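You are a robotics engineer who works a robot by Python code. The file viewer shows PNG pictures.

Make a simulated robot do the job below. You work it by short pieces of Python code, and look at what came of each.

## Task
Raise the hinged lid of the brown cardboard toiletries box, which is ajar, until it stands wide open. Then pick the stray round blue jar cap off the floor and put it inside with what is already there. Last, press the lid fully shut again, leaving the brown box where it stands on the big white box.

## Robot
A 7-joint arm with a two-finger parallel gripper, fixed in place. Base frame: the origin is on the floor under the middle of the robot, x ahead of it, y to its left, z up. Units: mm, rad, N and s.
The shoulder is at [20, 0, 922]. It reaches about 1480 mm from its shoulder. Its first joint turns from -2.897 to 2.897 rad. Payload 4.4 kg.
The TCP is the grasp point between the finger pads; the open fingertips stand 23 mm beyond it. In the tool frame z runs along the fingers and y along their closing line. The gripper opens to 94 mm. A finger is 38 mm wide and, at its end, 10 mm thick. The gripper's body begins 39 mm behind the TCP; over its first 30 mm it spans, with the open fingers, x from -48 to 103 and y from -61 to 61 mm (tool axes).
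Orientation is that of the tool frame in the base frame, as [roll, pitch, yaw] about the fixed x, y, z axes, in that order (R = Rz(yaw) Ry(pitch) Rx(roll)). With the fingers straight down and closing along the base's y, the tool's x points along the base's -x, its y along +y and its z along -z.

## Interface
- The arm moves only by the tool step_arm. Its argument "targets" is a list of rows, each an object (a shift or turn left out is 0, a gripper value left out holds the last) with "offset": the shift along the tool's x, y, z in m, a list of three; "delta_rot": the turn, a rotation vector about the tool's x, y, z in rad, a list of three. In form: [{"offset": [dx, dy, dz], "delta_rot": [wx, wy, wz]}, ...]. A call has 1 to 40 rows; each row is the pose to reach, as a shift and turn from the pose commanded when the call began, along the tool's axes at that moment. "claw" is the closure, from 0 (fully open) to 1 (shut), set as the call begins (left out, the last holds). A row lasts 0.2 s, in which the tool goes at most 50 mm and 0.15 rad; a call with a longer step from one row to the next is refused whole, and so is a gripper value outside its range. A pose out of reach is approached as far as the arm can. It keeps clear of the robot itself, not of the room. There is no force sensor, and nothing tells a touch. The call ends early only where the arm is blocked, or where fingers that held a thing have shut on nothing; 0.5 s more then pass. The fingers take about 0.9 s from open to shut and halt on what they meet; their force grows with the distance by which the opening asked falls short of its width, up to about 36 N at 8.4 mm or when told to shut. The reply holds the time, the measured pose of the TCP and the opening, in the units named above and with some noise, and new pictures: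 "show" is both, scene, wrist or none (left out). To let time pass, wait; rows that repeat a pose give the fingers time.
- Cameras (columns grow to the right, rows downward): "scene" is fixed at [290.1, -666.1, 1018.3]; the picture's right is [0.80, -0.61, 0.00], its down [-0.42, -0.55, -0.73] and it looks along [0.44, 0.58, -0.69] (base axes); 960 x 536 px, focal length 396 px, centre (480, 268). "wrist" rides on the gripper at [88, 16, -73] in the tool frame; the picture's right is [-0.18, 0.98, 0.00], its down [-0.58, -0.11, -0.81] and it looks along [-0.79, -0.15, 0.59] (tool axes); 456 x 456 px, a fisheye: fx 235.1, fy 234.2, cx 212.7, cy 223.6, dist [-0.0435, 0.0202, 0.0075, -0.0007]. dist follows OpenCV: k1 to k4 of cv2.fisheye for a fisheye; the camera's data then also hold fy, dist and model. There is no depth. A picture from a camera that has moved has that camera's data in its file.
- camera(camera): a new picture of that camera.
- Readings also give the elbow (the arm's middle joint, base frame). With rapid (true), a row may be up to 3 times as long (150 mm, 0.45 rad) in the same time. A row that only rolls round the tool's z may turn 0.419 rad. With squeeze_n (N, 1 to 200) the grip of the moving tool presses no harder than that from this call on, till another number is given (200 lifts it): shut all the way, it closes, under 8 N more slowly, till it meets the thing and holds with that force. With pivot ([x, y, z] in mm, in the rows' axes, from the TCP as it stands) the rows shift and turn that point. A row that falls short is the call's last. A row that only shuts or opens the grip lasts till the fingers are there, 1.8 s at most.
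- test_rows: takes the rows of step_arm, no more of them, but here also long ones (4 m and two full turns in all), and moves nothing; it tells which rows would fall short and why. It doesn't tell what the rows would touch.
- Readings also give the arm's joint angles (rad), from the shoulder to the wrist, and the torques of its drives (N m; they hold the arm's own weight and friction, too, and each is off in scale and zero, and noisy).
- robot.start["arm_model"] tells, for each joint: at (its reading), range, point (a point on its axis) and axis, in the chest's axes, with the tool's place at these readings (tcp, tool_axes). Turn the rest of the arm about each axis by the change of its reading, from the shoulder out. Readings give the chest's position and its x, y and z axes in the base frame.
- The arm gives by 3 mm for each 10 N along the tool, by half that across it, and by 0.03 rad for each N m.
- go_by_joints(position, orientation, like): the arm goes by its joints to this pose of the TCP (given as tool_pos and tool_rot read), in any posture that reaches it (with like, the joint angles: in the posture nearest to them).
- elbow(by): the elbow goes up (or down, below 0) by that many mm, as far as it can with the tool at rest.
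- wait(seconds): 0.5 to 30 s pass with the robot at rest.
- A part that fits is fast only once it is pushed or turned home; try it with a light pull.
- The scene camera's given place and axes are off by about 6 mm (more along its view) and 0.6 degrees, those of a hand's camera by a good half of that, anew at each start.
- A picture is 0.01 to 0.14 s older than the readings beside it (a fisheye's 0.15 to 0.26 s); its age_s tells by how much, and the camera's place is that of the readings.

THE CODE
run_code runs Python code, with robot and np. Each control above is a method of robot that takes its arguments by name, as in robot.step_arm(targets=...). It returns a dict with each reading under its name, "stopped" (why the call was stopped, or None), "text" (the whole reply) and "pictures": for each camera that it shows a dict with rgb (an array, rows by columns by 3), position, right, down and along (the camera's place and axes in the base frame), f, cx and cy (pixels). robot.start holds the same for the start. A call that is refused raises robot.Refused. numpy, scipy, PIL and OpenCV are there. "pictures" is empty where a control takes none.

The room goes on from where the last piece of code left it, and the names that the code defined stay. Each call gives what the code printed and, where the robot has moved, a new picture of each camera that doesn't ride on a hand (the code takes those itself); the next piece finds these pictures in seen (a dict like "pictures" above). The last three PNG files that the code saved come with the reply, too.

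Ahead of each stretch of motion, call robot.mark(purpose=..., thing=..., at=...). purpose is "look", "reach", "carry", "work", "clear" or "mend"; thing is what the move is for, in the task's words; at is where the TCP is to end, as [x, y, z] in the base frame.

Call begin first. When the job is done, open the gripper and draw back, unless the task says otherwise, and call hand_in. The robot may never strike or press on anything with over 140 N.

Request:
begin()

```text
The code runs in /workdir/runs/start0.
t: 0.0
tool_pos: [866.9, 133.8, 632.3]
tool_rot: [3.14, 0.001, 3.142]
opening: 94.1
joint angles: [-0.157, 0.6, 0.445, 1.583, 0.0, 0.513, 0.157]
joint torques: [-3.16, -64.61, -42.5, -16.51, 0.29, 0.58, 0.26]
elbow: [525.4, 78.9, 1328.5]
chest position: [0.2, 1.1, 922.9]
chest axes: [[1.0, 0.0, 0.0], [0.0, 1.0, 0.0], [0.0, 0.0, 1.0]]
at 0 s; pictures: scene
```

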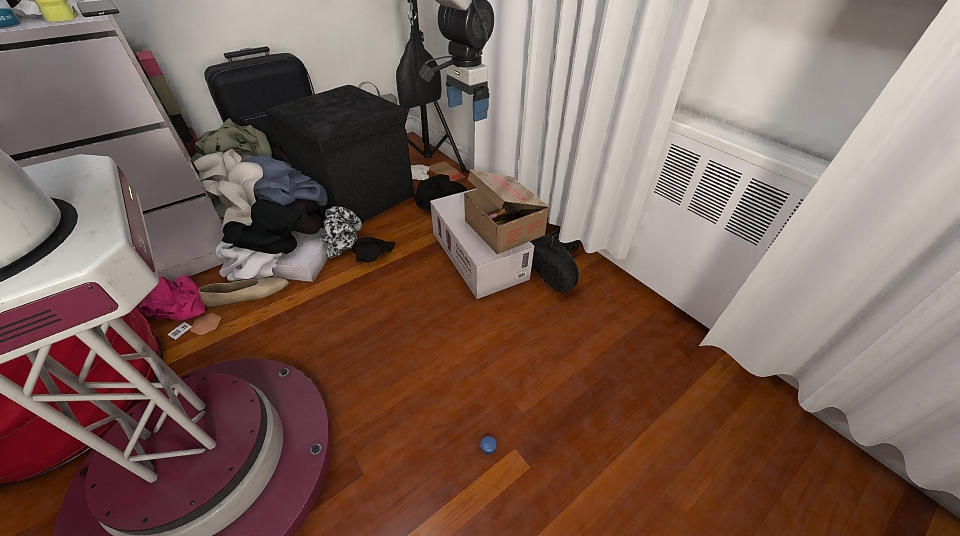

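```python
from PIL import Image
import cv2
print(robot.start.keys())
print(robot.start['arm_model'])
s=robot.camera(camera='scene'); w=robot.camera(camera='wrist')
S0=s['pictures']['scene']; W0=w['pictures']['wrist']
print({k:v for k,v in S0.items() if k!='rgb'});print({k:v for k,v in W0.items() if k!='rgb'})
def crop(p,box,sc,name):
    im=Image.fromarray(np.asarray(p['rgb']).astype(np.uint8)).crop(box)
    im=im.resize((im.width*sc,im.height*sc),Image.BICUBIC); im.save(name)
crop(S0,(420,150,600,310),6,'a.png')
crop(W0,(0,0,456,456),2,'b.png')
crop(S0,(458,414,518,474),10,'c.png')
```

```text
dict_keys(['stopped', 'text', 't', 'tool_pos', 'tool_rot', 'opening', 'joint angles', 'joint torques', 'elbow', 'chest position', 'chest axes', 'pictures', 'arm_model'])
{'at': [-0.15656, 0.59987, 0.44523, 1.58266, -0.00017, 0.51365, 0.15656], 'range': [[-2.86234, 2.86234], [-1.46608, 2.05949], [-0.45379, 1.65806], [0.03491, 2.56563], [-2.86234, 2.86234], [-2.00713, 2.00713], [-3.00197, 3.00197]], 'point': [[20.0, 0.0, -221.9], [20.0, 0.0, 0.0], [208.5, 29.8, 279.0], [521.6, 79.2, 406.2], [660.6, 101.1, 256.4], [866.5, 133.6, -113.2], [866.5, 133.6, -183.2]], 'axis': [[0.0, 0.0, -1.0], [-0.1559, 0.9878, 0.0], [-0.1559, 0.9878, 0.0], [-0.1559, 0.9878, 0.0], [0.4853, 0.0766, -0.871], [-0.156, 0.9878, 0.0], [0.0, -0.0001, -1.0]], 'slides': [False, False, False, False, False, False, False], 'tcp': [866.5, 133.6, -290.2], 'tool_axes': [[-1.0, 0.0, 0.0], [0.0, 1.0, -0.0001], [0.0, -0.0001, -1.0]]}
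{'position': array([ 290.1, -666.1, 1018.3]), 'right': array([ 0.7958, -0.6055,  0.    ]), 'down': array([-0.4166, -0.5475, -0.7258]), 'along': array([ 0.4395,  0.5776, -0.688 ]), 'f': 396.1, 'cx': 480.0, 'cy': 268.0, 'age_s': 0.069}
{'position': array([780.1, 151.8, 703.9]), 'right': array([ 0.1849,  0.9827, -0.0016]), 'down': array([ 0.5823, -0.1083,  0.8057]), 'along': array([ 0.7917, -0.1498, -0.5923]), 'f': 235.1, 'cx': 212.7, 'cy': 223.6, 'fy': 234.2, 'dist': array([-0.0435,  0.0202,  0.0075, -0.0007]), 'model': 'fisheye', 'age_s': 0.174}
at 0 s; pictures: a.png, b.png, c.png
```

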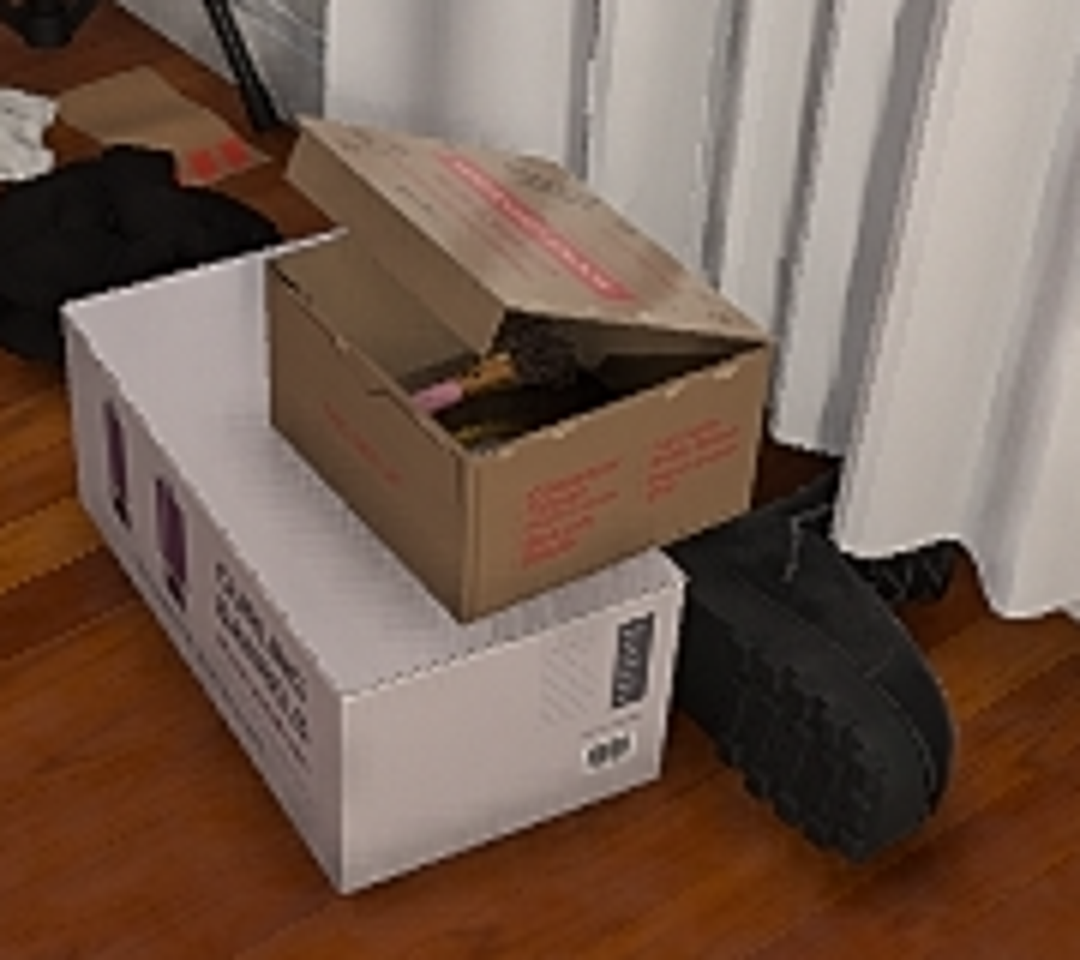

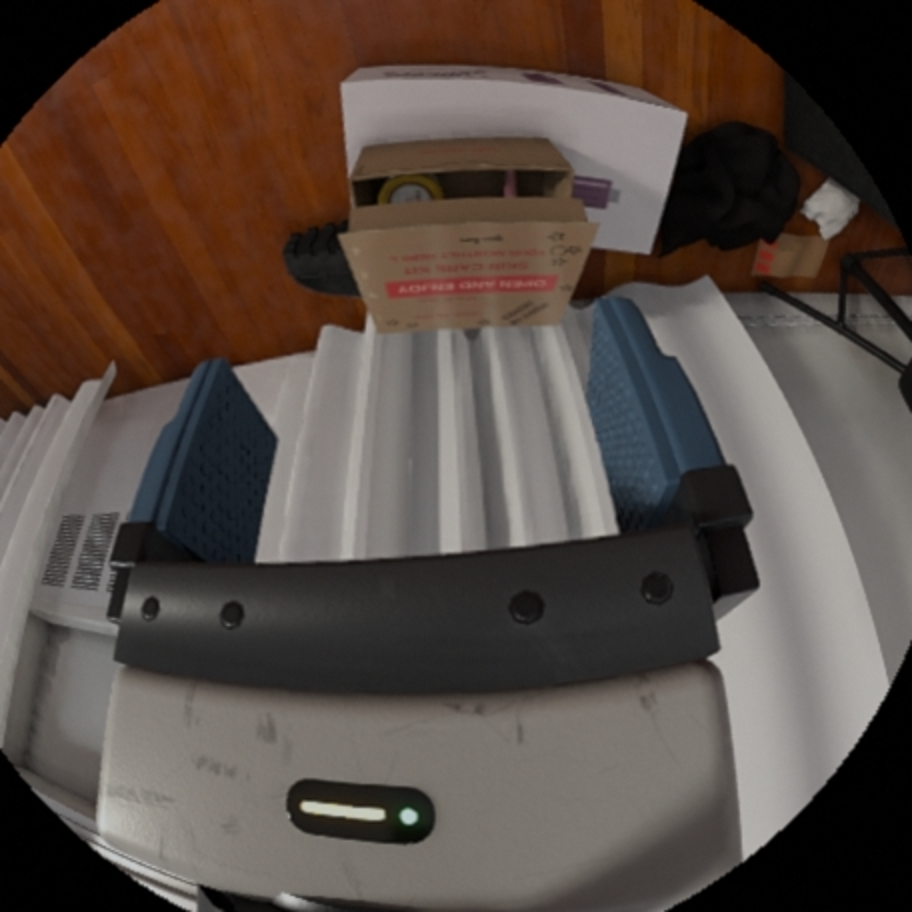

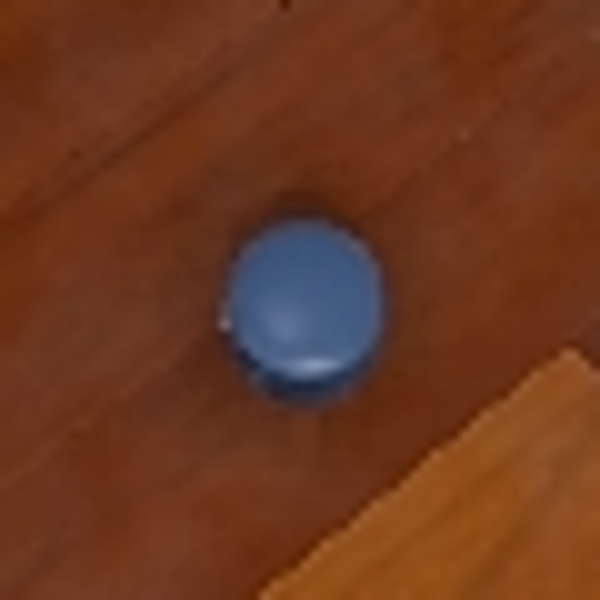

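```python
def avg(cam,n=6):
    ps=[robot.camera(camera=cam)['pictures'][cam] for _ in range(n)]
    p=dict(ps[-1]); p['rgb']=np.mean([np.asarray(q['rgb'],float) for q in ps],0)
    for k in ('position','right','down','along'): p[k]=np.mean([q[k] for q in ps],0)
    return p
S0=avg('scene'); W0=avg('wrist')
def crop(p,box,sc,name,g=1.0):
    a=np.asarray(p['rgb'],float); a=255*(a/255)**g
    im=Image.fromarray(a.clip(0,255).astype(np.uint8)).crop(box)
    im=im.resize((im.width*sc,im.height*sc),Image.BICUBIC); im.save(name)
def ray(p,u,v):
    if p.get('model')=='fisheye':
        K=np.array([[p['f'],0,p['cx']],[0,p['fy'],p['cy']],[0,0,1]])
        xd=(u-p['cx'])/p['f']; yd=(v-p['cy'])/p['fy']; td=np.hypot(xd,yd); t=td
        k=p['dist']
        for i in range(30):
            t=td/(1+k[0]*t**2+k[1]*t**4+k[2]*t**6+k[3]*t**8)
        d=np.array([np.sin(t)*xd/max(td,1e-9),np.sin(t)*yd/max(td,1e-9),np.cos(t)])
    else:
        d=np.array([(u-p['cx'])/p['f'],(v-p['cy'])/p['f'],1])
    d=d[0]*p['right']+d[1]*p['down']+d[2]*p['along']
    return np.array(p['position'],float),d/np.linalg.norm(d)
def proj(p,X):
    d=np.array(X,float)-p['position']; x,y,z=d@p['right'],d@p['down'],d@p['along']
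    if p.get('model')=='fisheye':
        r=np.hypot(x,y); t=np.arctan2(r,z); k=p['dist']; td=t*(1+k[0]*t**2+k[1]*t**4+k[2]*t**6+k[3]*t**8)
        return np.array([p['cx']+p['f']*td*x/r,p['cy']+p['fy']*td*y/r])
    return np.array([p['cx']+p['f']*x/z,p['cy']+p['f']*y/z])
def tri(*rs):
    A=np.zeros((3,3));b=np.zeros(3)
    for o,d in rs:
        M=np.eye(3)-np.outer(d,d);A+=M;b+=M@o
    X=np.linalg.solve(A,b)
    return X.round(1),[round(float(np.linalg.norm(np.cross(X-o,d))),1) for o,d in rs]
def onz(r,z):
    o,d=r; return (o+d*(z-o[2])/d[2]).round(1)
crop(S0,(450,160,560,260),9,'a.png',0.8)
crop(W0,(155,55,315,180),7,'b.png',0.7)
```

```text
at 0 s; pictures: a.png, b.png
```

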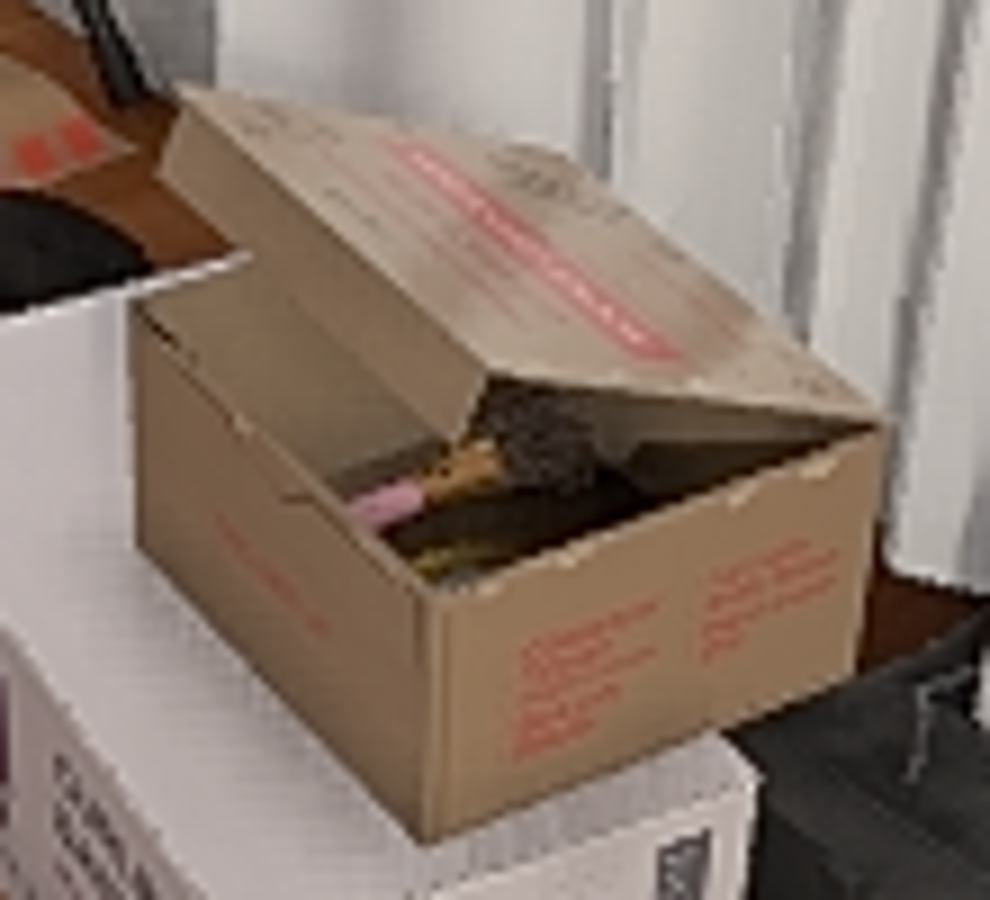

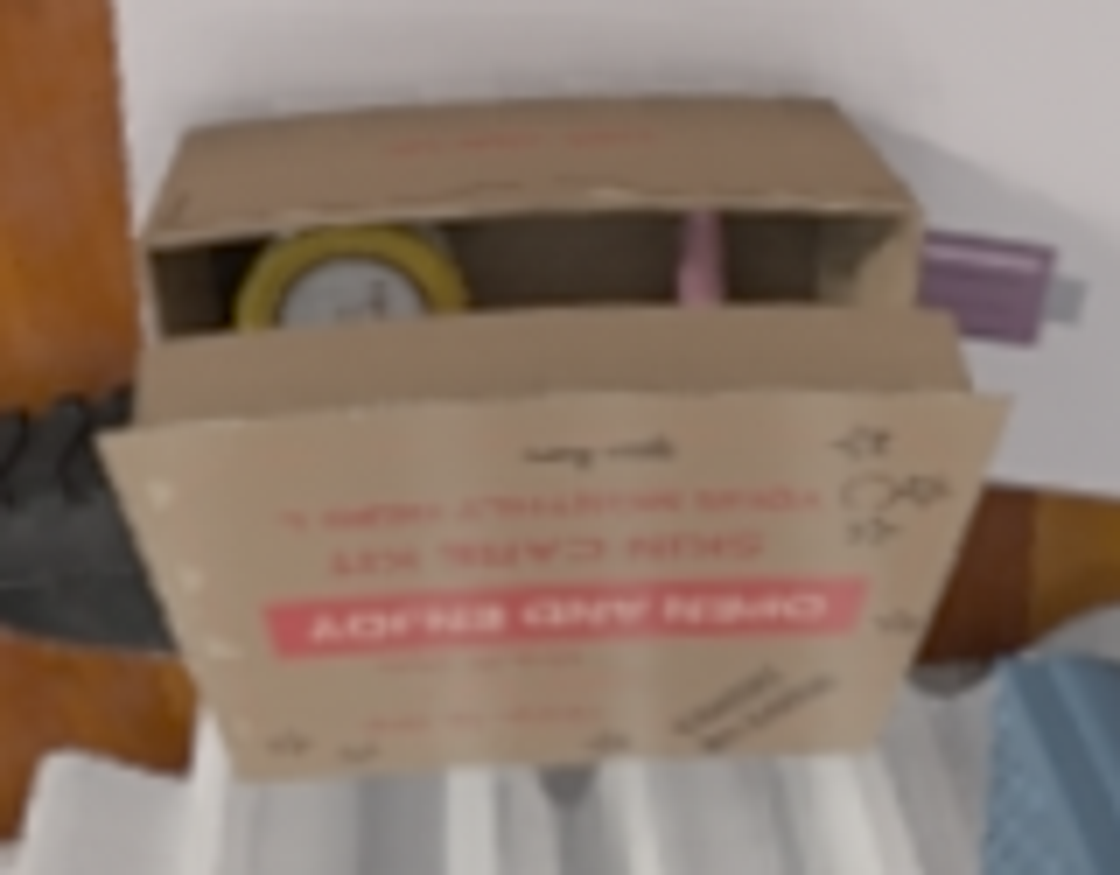

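```python
sa=lambda x,y:ray(S0,450+x/9,160+y/9)
wa=lambda x,y:ray(W0,155+x/7,55+y/7)
P={}
for n,a,b in [('rimFR',(432,597),(143,245)),('rimFL',(130,300),(920,210)),('botFR',(428,845),(187,131)),('botFL',(137,547),(830,98)),
 ('lidR',(490,372),(97,436)),('lidL',(177,86),(1015,394)),('hingeR',(886,420),(238,783)),('hingeL',(562,148),(875,752)),('flapR',(455,440),(147,343)),('flapL',(158,177),(952,310))]:
    P[n]=tri(sa(*a),wa(*b)); print(n,P[n])
s6=lambda x,y:ray(S0,420+x/6,150+y/6)
w2=lambda x,y:ray(W0,x/2,y/2)
print('white FR top',tri(s6(343,697),w2(341,83)),'FL',tri(s6(63,305),w2(686,113)),'BL',tri(s6(345,230),w2(652,253)))
print('white floor',onz(s6(343,893),0),onz(s6(658,775),0),onz(w2(358,68),0))
print('cap',onz(ray(S0,458+30.7,414+29.7),15),onz(ray(S0,458+22.8,414+29.7),15),onz(ray(S0,458+38.6,414+29.7),15),onz(ray(S0,458+30.7,414+40.7),0),onz(ray(S0,458+30.7,414+37.7),15))
print('curtain',[onz(s6(*a),30) for a in [(775,440),(840,455),(840,550),(950,545),(1000,615)]],[onz(w2(*a),30) for a in [(325,325),(365,325),(470,338),(580,308),(710,277)]])
```

```text
rimFR (array([914.2,  58.3, 289.2]), [4.2, 4.2])
rimFL (array([932.6, 258. , 295. ]), [3.5, 3.5])
botFR (array([914.8,  56.9, 178.3]), [3.3, 3.3])
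botFL (array([933.4, 259.4, 181. ]), [3.6, 3.6])
lidR (array([930.3,  54.6, 374.1]), [3.1, 3.1])
lidL (array([951.8, 257.5, 375.6]), [0.4, 0.4])
hingeR (array([1101.1,   36.7,  294.2]), [2.8, 2.8])
hingeL (array([1122.4,  240.7,  297.5]), [0.3, 0.3])
flapR (array([923.5,  64. , 344.5]), [1.8, 1.8])
flapL (array([940.7, 251.4, 346.6]), [2.5, 2.5])
white FR top (array([831.5,  52.7, 174.7]), [4.5, 4.5]) FL (array([897.3, 426.7, 188.5]), [5.0, 5.0]) BL (array([1093.1,  395.6,  186.7]), [6.5, 6.5])
white floor [839.1  71.6  -0. ] [1048.4   32.8    0. ] [837.3  45.9   0. ]
cap [ 560.5 -346.8   15. ] [ 544.7 -334.8   15. ] [ 576.3 -358.8   15. ] [ 547.7 -363.4    0. ] [ 548.4 -362.2   15. ]
curtain [array([1309.8,  203.9,   30. ]), array([1333.2,  165. ,   30. ]), array([1260.1,   93.5,   30. ]), array([1320.8,   53.7,   30. ]), array([1294.1,  -12.9,   30. ])] [array([1271.4, -130.1,   30. ]), array([1288.3,  -57.2,   30. ]), array([1355.8,  127.4,   30. ]), array([1310.6,  337.1,   30. ]), array([1251.6,  599.1,   30. ])]
at 0 s; pictures: none, as the robot has not moved
```

```python
crop(S0,(430,0,700,300),4,'a.png',0.9)
crop(W0,(130,110,400,220),4,'b.png',0.9)
crop(S0,(410,30,510,130),10,'c.png',0.7)
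print(tri(ray(S0,627,258),w2(323,326)))
print(tri(ray(S0,474,171),w2(710,277)))
for y in (-47,47):
    for x in (-19,19):
        print(x,y,((proj(S0,[866.9+x,133.8+y,632.3-23])-[410,30])*10).round(), (proj(W0,[866.9+x,133.8+y,632.3-23])*2).round())
```

```text
(array([1298.7, -144.3,   60.1]), [40.5, 40.5])
(array([1131.4,  482.5,  205.1]), [2.1, 2.1])
-19 -47 [651. 947.] [240. 340.]
19 -47 [774. 908.] [291. 424.]
-19 47 [431. 823.] [592. 286.]
19 47 [552. 788.] [585. 389.]
at 0 s; pictures: a.png, b.png, c.png
```

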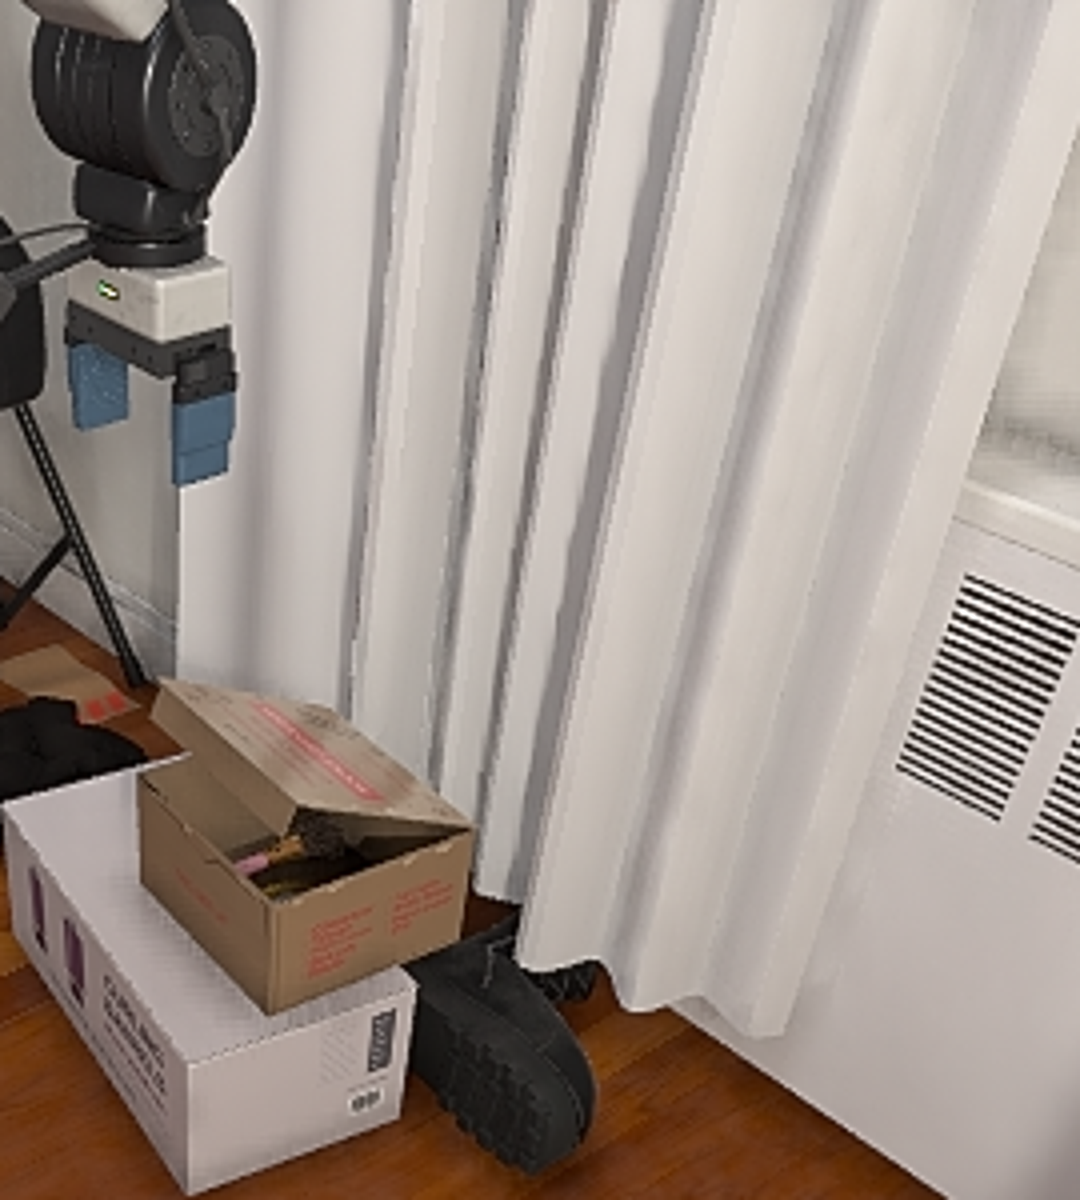

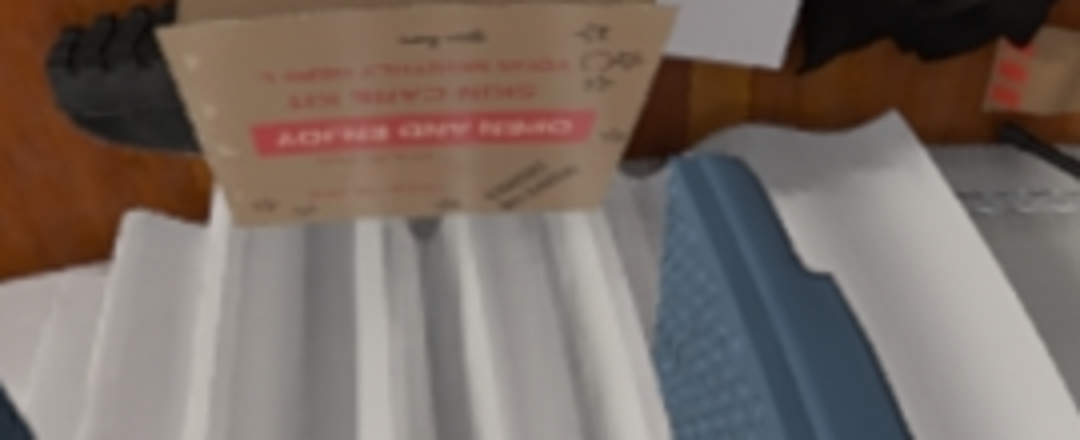

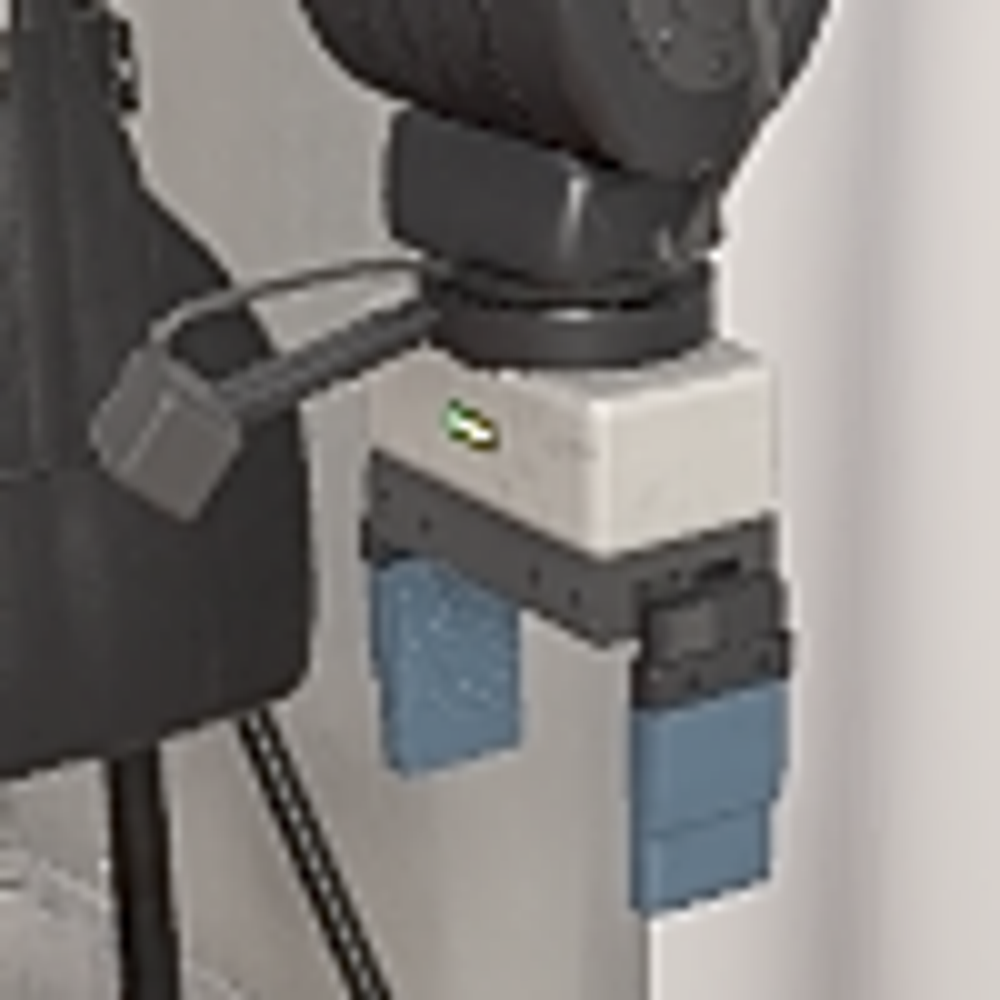

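```python
from scipy.spatial.transform import Rotation as Rot
from scipy.optimize import least_squares
def pose(r): return np.array(r['tool_pos'],float),Rot.from_euler('xyz',r['tool_rot']).as_matrix()
def corr(p,e):
    q=dict(p); B=np.stack([p['right'],p['down'],p['along']],1)
    q['position']=p['position']+B@e[:3]; B=B@Rot.from_rotvec(e[3:6]).as_matrix()
    q['right'],q['down'],q['along']=B.T; return q
p0=np.array([866.7,134.0,632.4]); R0=np.diag([-1.,1,-1])
def boxpt(b,u,v,z):
    c,s=np.cos(b[3]),np.sin(b[3]); return np.array([b[0]+c*u-s*v,b[1]+s*u+c*v,b[2]+z])
# b: hx,hy,hz,yaw,D,W,H,L,flap_r,flap_n,flapW
def feat(b,n,th):
    sg=1 if n[-1]=='L' else -1; n=n[:-1]; D,Wd,H,L,fr,fn,fw=b[4:11]
    c,s=np.cos(th),np.sin(th)
    if n=='rimF': return boxpt(b,-D,sg*Wd/2,0)
    if n=='botF': return boxpt(b,-D,sg*Wd/2,-H)
    if n=='botB': return boxpt(b,0,sg*Wd/2,-H)
    if n=='hinge': return boxpt(b,0,sg*Wd/2,2)
    if n=='lid': return boxpt(b,-L*c,sg*Wd/2,L*s+2)
    if n=='flap': return boxpt(b,-fr*c-fn*s,sg*fw/2,fr*s-fn*c+2)
obs=[] # (pic, camidx, kind, data, uv, sigma)
for n,a,bb in [('rimFR',(432,597),(143,245)),('rimFL',(130,300),(920,210)),('botFR',(428,845),(187,131)),('botFL',(137,547),(830,98)),
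 ('lidR',(490,372),(97,436)),('lidL',(177,86),(1015,394)),('hingeR',(886,420),(238,783)),('hingeL',(562,148),(875,752)),('flapR',(455,440),(147,343)),('flapL',(158,177),(952,310)),('botBR',(853,675),None)]:
    obs.append((S0,0,'box',(n,0),(450+a[0]/9,160+a[1]/9),0.5))
    if bb: obs.append((W0,1,'box',(n,0),(155+bb[0]/7,55+bb[1]/7),0.5))
for X,uv in [((19,47,23),(403,779)),((-19,47,23),(524,746)),((19,-57,23),(647,917)),((-19,-57,23),(771,879))]:
    obs.append((S0,0,'fix',p0+R0@X,(410+uv[0]/10,30+uv[1]/10),0.5))
for X,uv in [((19,-47,23),(224,356)),((-19,-47,23),(279,438)),((19,47,23),(596,295))]:
    obs.append((W0,1,'fix',p0+R0@X,(uv[0]/2,uv[1]/2),2.5))
free={'wFR':[831,52,178],'wFL':[897,426,180],'wBL':[1093,395,180]}
for n,a,bb in [('wFR',(343,697),(341,83)),('wFL',(63,305),(686,113))]:
    obs.append((S0,0,'free',n,(420+a[0]/6,150+a[1]/6),0.6)); obs.append((W0,1,'free',n,(bb[0]/2,bb[1]/2),0.8))
del free['wBL']
obs.append((S0,0,'floor','wFR',(420+343/6,150+893/6),0.6))
bx=np.array([1111,139,295,-0.1,189,203,113,189,186,31,188.]); ths=[0.44]
def fit(verbose=True):
    global bx,ths,E,free
    names=list(free); nt=len(ths)
    def un(x): return x[:12].reshape(2,6),x[12:23],x[23:23+nt],dict(zip(names,x[23+nt:].reshape(-1,3)))
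    def res(x):
        e,b,t,fr=un(x); r=[]
        for p,ci,k,d,uv,sg in obs:
            X=feat(b,d[0],t[d[1]]) if k=='box' else d if k=='fix' else fr[d] if k=='free' else fr[d]*[1,1,0]
            r+=list((proj(corr(p,e[ci]),X)-uv)/sg)
        r+=list(e[0]/[4,4,7,.007,.007,.007])+list(e[1]/[2.2,2.2,4,.004,.004,.004])
        return np.array(r)
    x0=np.r_[np.zeros(12),bx,ths,np.ravel([free[n] for n in names])]
    so=least_squares(res,x0,x_scale='jac'); E,bx,ths,free=un(so.x); ths=list(ths)
    sd=np.sqrt(np.diag(np.linalg.pinv(so.jac.T@so.jac)))
    np.set_printoptions(suppress=True,precision=3,linewidth=150)
    print('E',E,'\nbx',bx,'\nsd',sd[12:23],'\nth',np.degrees(ths),free,'cost',so.cost,len(so.fun))
    if verbose:
        for o,r in zip(obs,so.fun.reshape(-1,2)):
            if abs(r).max()>1.5: print(o[1:4],r)
fit()
Sc=corr(S0,E[0]);Wc=corr(W0,E[1])
for a in [(755,1038),(635,1010),(520,965)]:
    for b_ in [(65,290),(130,212),(218,185)]:
        print(a,b_,tri(ray(Sc,430+a[0]/4,a[1]/4),ray(Wc,130+b_[0]/4,110+b_[1]/4)))
print('cap',onz(ray(Sc,458+30.7,414+29.7),15))
```

```text
E [[ 3.804  2.387 -1.286 -0.007  0.004 -0.004]
 [ 1.815 -4.008  5.654  0.004 -0.001  0.004]] 
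bx [1125.034  139.396  272.612   -0.104  193.951  209.858  115.309  195.023  190.638   31.067  194.075] 
sd [2.229 1.388 1.966 0.004 1.325 1.19  1.485 1.833 1.886 1.318 1.605] 
th [25.102] {'wFR': array([836.528,  51.266, 155.556]), 'wFL': array([907.142, 437.395, 161.731])} cost 18.195282579727234 78
(0, 'box', ('lidL', 0)) [-2.021 -0.363]
(755, 1038) (65, 290) (array([1269.2, -174.4,  114.2]), [3.9, 3.9])
(755, 1038) (130, 212) (array([1296.4, -138. ,   41.2]), [32.4, 32.4])
(755, 1038) (218, 185) (array([1369.5,  -86.1,  -49.5]), [50.8, 50.8])
(635, 1010) (65, 290) (array([1180.6, -124.5,  181.9]), [28.1, 28.1])
(635, 1010) (130, 212) (array([1206.7,  -90.9,  114.7]), [1.7, 1.7])
(635, 1010) (218, 185) (array([1267.6,  -42.6,   36.7]), [15.1, 15.1])
(520, 965) (65, 290) (array([1097.1,  -76.4,  255.8]), [44.3, 44.3])
(520, 965) (130, 212) (array([1118.8,  -46.3,  199.1]), [20.4, 20.4])
(520, 965) (218, 185) (array([1165.6,   -3.3,  137.6]), [10.7, 10.7])
cap [ 561.  -361.8   15. ]
at 0 s; pictures: none, as the robot has not moved
```

```python
cmd=[np.array([866.7,133.8,632.4]),R0.copy()]
def rows_of(poses):
    p,R=cmd
    return [{'offset':[float(a) for a in R.T@(q-p)/1000],'delta_rot':[float(a) for a in Rot.from_matrix(R.T@Q).as_rotvec()]} for q,Q in poses]
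def timed(f,v=42,w=0.12,nmin=3,ramp=3):
    ss=np.linspace(0,1,401); ps=[f(s) for s in ss]
    c=np.r_[0,np.cumsum([max(np.linalg.norm(a[0]-b[0])/v,Rot.from_matrix(a[1].T@b[1]).magnitude()/w,1e-9) for a,b in zip(ps,ps[1:])])]
    n=nmin
    while True:
        wts=np.array([min(1,(i+1)/(ramp+.0),(n-i)/(ramp+.0)) for i in range(n)])
        if wts.sum()>=c[-1]: break
        n+=1
    return [f(s) for s in np.interp(np.cumsum(wts)/wts.sum()*c[-1],c,ss)]
def run(poses,**k):
    global last
    r=robot.step_arm(targets=rows_of(poses),**k); last=r
    cmd[0],cmd[1]=np.array(poses[-1][0]),np.array(poses[-1][1])
    p,R=pose(r)
    print('n',len(poses),'stopped',r['stopped'],'t',r['t'],'pos',p,'err',(p-cmd[0]).round(1),Rot.from_matrix(R@cmd[1].T).as_rotvec().round(4),'open',r['opening'],'\n q',r['joint angles'],'tq',r['joint torques'])
    return r
def orient(p,phi):
    a=np.arctan2(p[1],p[0]-20); z=np.array([np.cos(phi)*np.cos(a),np.cos(phi)*np.sin(a),-np.sin(phi)])
    h=np.array([-np.sin(bx[3]),np.cos(bx[3]),0]); x=np.cross(h,z); x/=np.linalg.norm(x)
    return np.stack([x,np.cross(z,x),z],1)
def slerp(A,B,s): return A@Rot.from_rotvec(s*Rot.from_matrix(A.T@B).as_rotvec()).as_matrix()
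def line(p,R):
    a,A=cmd[0].copy(),cmd[1].copy()
    return lambda s:(a+(np.array(p)-a)*s,slerp(A,R,s))
pA=boxpt(bx,-262,0,98); a0=cmd[0].copy(); d0=orient(a0,np.pi/2).T@cmd[1]
def f(s):
    p=a0+(pA-a0)*s
    return p,orient(p,np.radians(90-45*s))@slerp(d0,np.eye(3),s)
ps=timed(f); print(pA,len(ps))
t=robot.test_rows(targets=rows_of(ps)); print(t['text'])
```

```text
[864.448 166.576 370.612] 9
every row is in reach
at 0 s; pictures: scene
```

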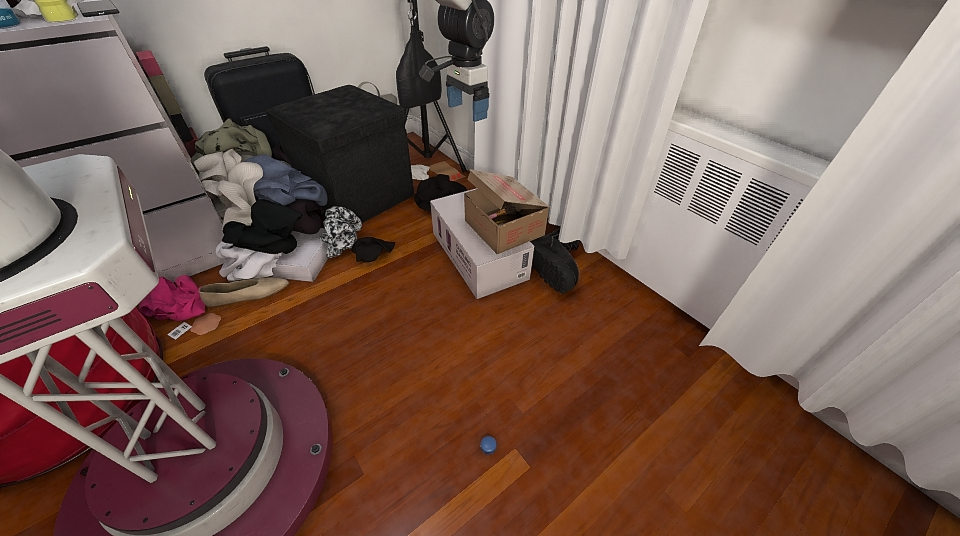

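```python
pA=boxpt(bx,-262,-15,98)
ps=timed(f)
robot.mark(purpose='reach',thing='lid of the brown cardboard box',at=[float(a) for a in pA])
run(ps,claw=1.0)
S1=avg('scene',4); W1=avg('wrist',6); p1,R1=pose(last)
crop(S1,(410,130,570,270),7,'a.png',0.8)
crop(W1,(0,0,456,260),3,'b.png',0.7)
```

```text
n 9 stopped None t 2.4 pos [863.4 151.8 370.7] err [0.5 0.1 0.1] [ 0.002 -0.003 -0.   ] open 0.1 
 q [-0.178, 0.834, 0.723, 1.433, 0.0, -0.637, 0.202] tq [-4.18, -66.36, -38.26, -8.57, 0.16, -0.52, 0.35]
at 2 s; pictures: scene, a.png, b.png
```

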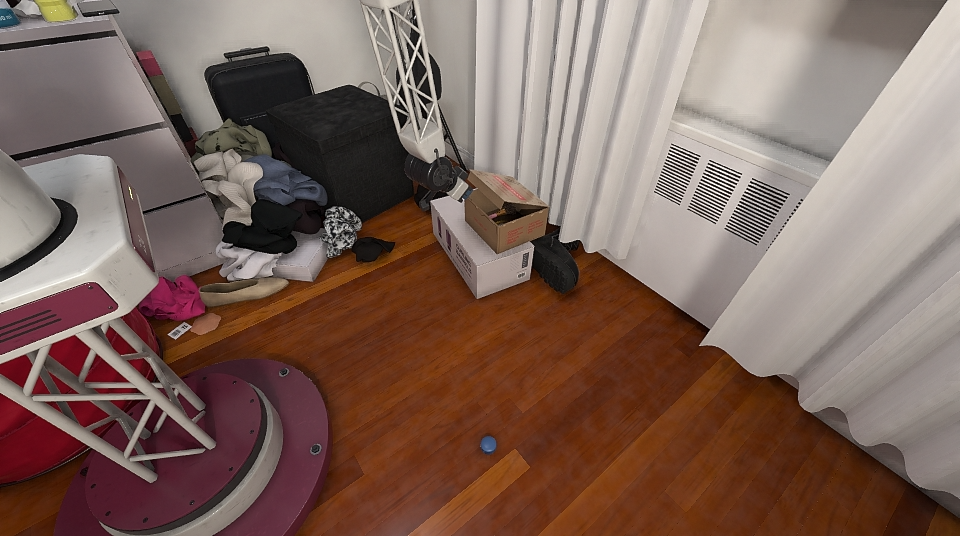

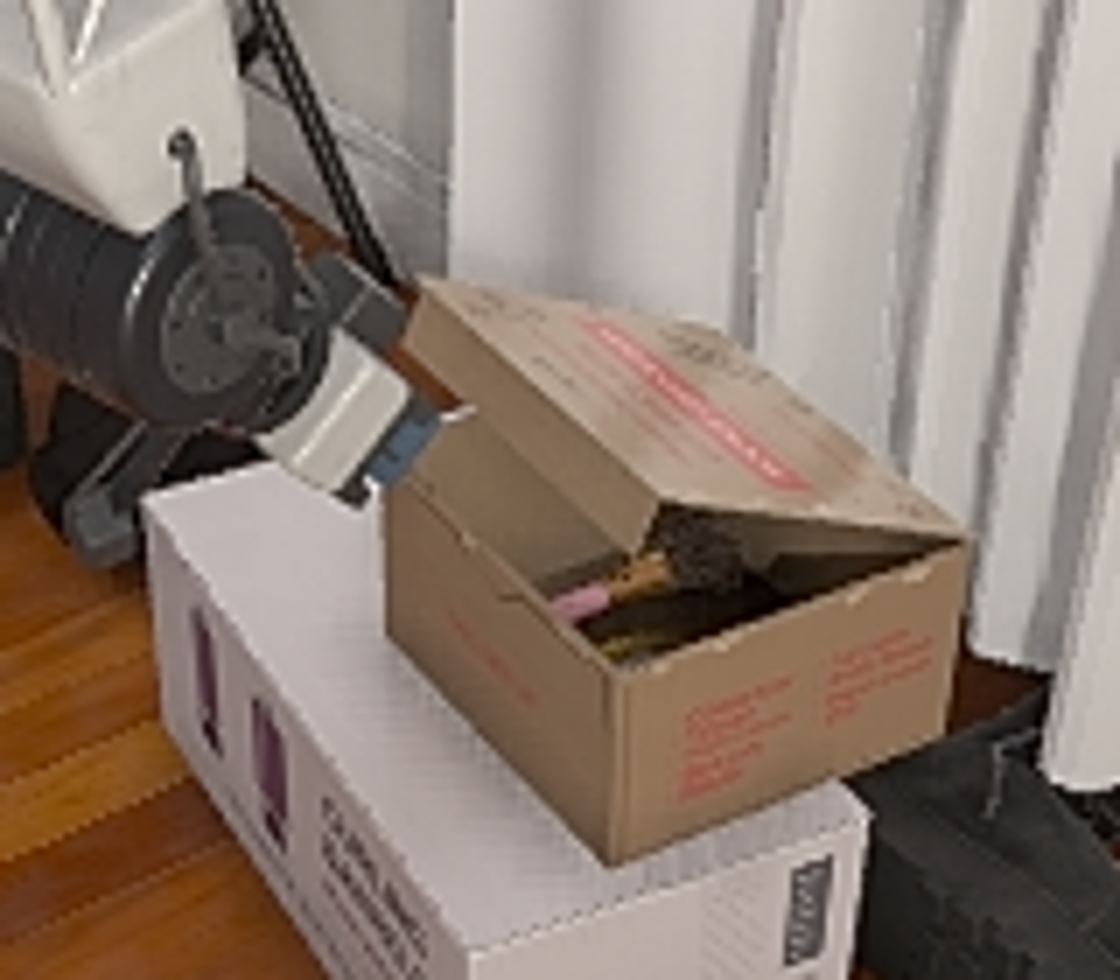

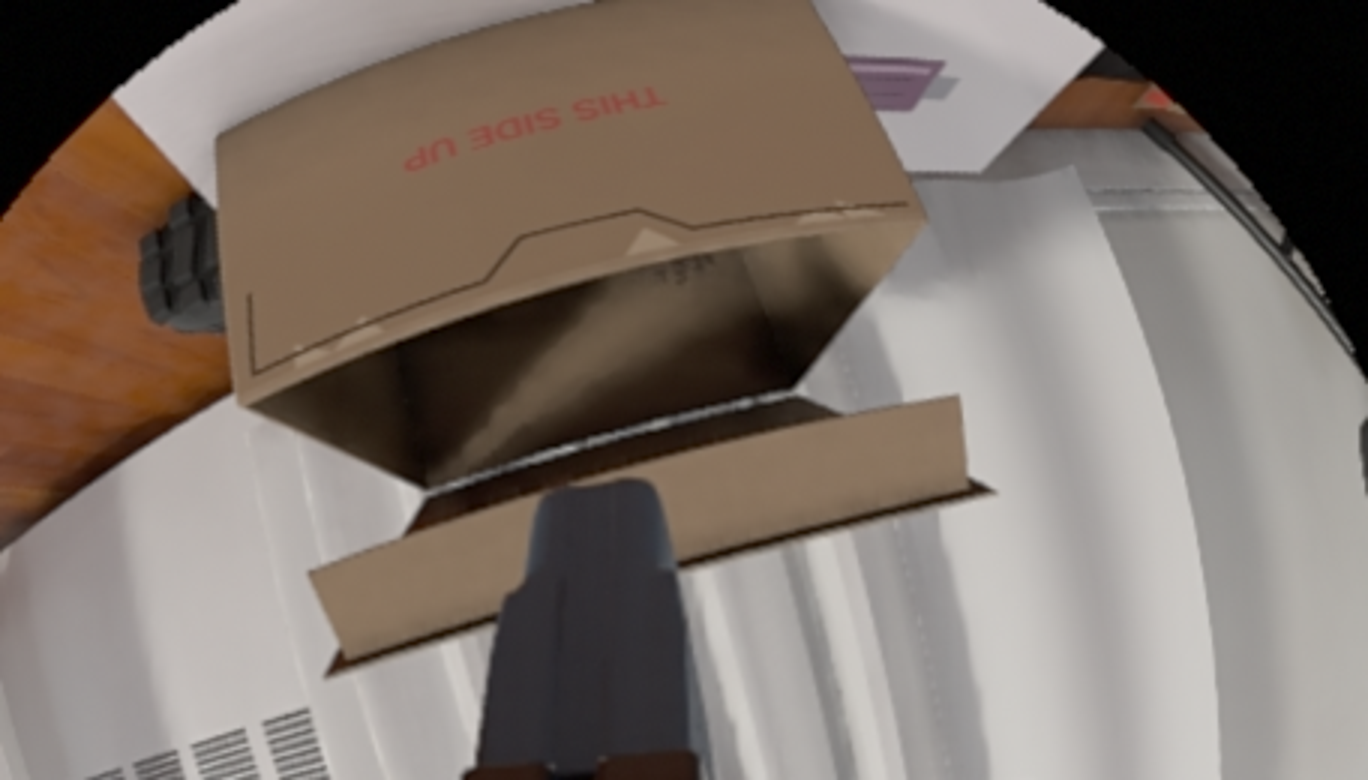

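```python
for n,uv in [('rimFR',(238,405)),('rimFL',(927,219)),('botFR',(216,136)),('flapR',(308,572)),('flapL',(959,394)),('lidR',(324,679)),('lidL',(998,492))]:
    obs.append((W1,1,'box',(n,0),(uv[0]/3,uv[1]/3),0.6))
for n,uv in [('hingeR',(421,492)),('hingeL',(799,390))]:
    obs.append((W1,1,'box',(n,0),(uv[0]/3,uv[1]/3),1.2))
free['wBL']=np.array([1093,395,160.])
obs.append((W1,1,'free','wBL',(985/3,171/3),0.8));obs.append((W0,1,'free','wBL',(652/2,253/2),0.8))
fit()
Sc=corr(S0,E[0]);Wc0=corr(W0,E[1]);Wc1=corr(W1,E[1])
for X in [(19,10,23),(19,-10,23),(-19,-10,23),(-19,10,23)]:
    print(X,(proj(Wc1,p1+R1@X)*3).round(),((proj(Sc,p1+R1@X)-[410,130])*7).round())
print('curtain corner',tri(ray(Wc1,1073/3,165/3),ray(Wc0,130+894/4,110+110/4)))
for a,b_ in [((755,1038),(65,290)),((635,1010),(130,212))]:
    print(tri(ray(Sc,430+a[0]/4,a[1]/4),ray(Wc0,130+b_[0]/4,110+b_[1]/4)))
for a in [(520,965),(545,972),(595,960),(475,890),(515,903)]: print(a,onz(ray(Sc,430+a[0]/4,a[1]/4),115))
```

```text
E [[ 3.733  2.482 -3.335 -0.008  0.004 -0.004]
 [ 2.122 -3.767  5.723  0.005 -0.002  0.002]] 
bx [1125.524  139.234  271.14    -0.103  194.01   210.575  114.414  196.216  190.928   31.437  194.647] 
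sd [1.445 0.926 0.761 0.003 1.051 0.852 0.979 1.218 1.28  0.489 1.089] 
th [25.267] {'wFR': array([836.127,  50.45 , 154.903]), 'wFL': array([906.932, 437.353, 160.727]), 'wBL': array([1111.916,  402.957,  162.001])} cost 22.629513078976167 100
(0, 'box', ('rimFR', 0)) [ 1.697 -0.132]
(0, 'box', ('lidL', 0)) [-2.348 -0.464]
(0, 'box', ('hingeL', 0)) [-1.115  1.508]
(19, 10, 23) [663. 477.] [365. 463.]
(19, -10, 23) [540. 496.] [393. 489.]
(-19, -10, 23) [594. 642.] [447. 419.]
(-19, 10, 23) [695. 629.] [419. 393.]
curtain corner (array([1176.9,  526.2,  124.4]), [0.5, 0.5])
(array([1269.8, -175.3,  113.2]), [3.8, 3.8])
(array([1207.2,  -91.8,  113.7]), [1.8, 1.8])
(520, 965) [1172.5    9.6  115. ]
(545, 972) [1183.2  -10.5  115. ]
(595, 960) [1230.9  -25.7  115. ]
(475, 890) [1217.3  111.8  115. ]
(515, 903) [1233.1   75.4  115. ]
at 2 s; pictures: none, as the robot has not moved
```

```python
from PIL import ImageDraw
def over(p,box,sc,name,lines,g=0.8,con=None):
    a=np.asarray(p['rgb'],float); a=255*(a/255)**g
    if con: a=(a-con[0])*255/(con[1]-con[0])
    im=Image.fromarray(a.clip(0,255).astype(np.uint8)).crop(box); im=im.resize((im.width*sc,im.height*sc),Image.BICUBIC)
    d=ImageDraw.Draw(im)
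    for A,B,c in lines:
        pts=[tuple((proj(p,np.array(A)+(np.array(B)-np.array(A))*s)-box[:2])*sc) for s in np.linspace(0,1,15)]
        d.line(pts,fill=c,width=1)
    im.save(name)
L=[((x,y,115),(x,y,800),c) for x,y,c in [(1172,10,'red'),(1217,112,'green'),(1207,-92,'blue'),(1177,526,'orange')]]
over(Sc,(430,0,700,280),4,'a.png',L,1,(90,230))
over(Wc0,(110,110,400,300),4,'b.png',L,1,(70,210))
over(Wc1,(0,40,456,330),3,'c.png',L,1,(70,210))
```

```text
at 2 s; pictures: a.png, b.png, c.png
```

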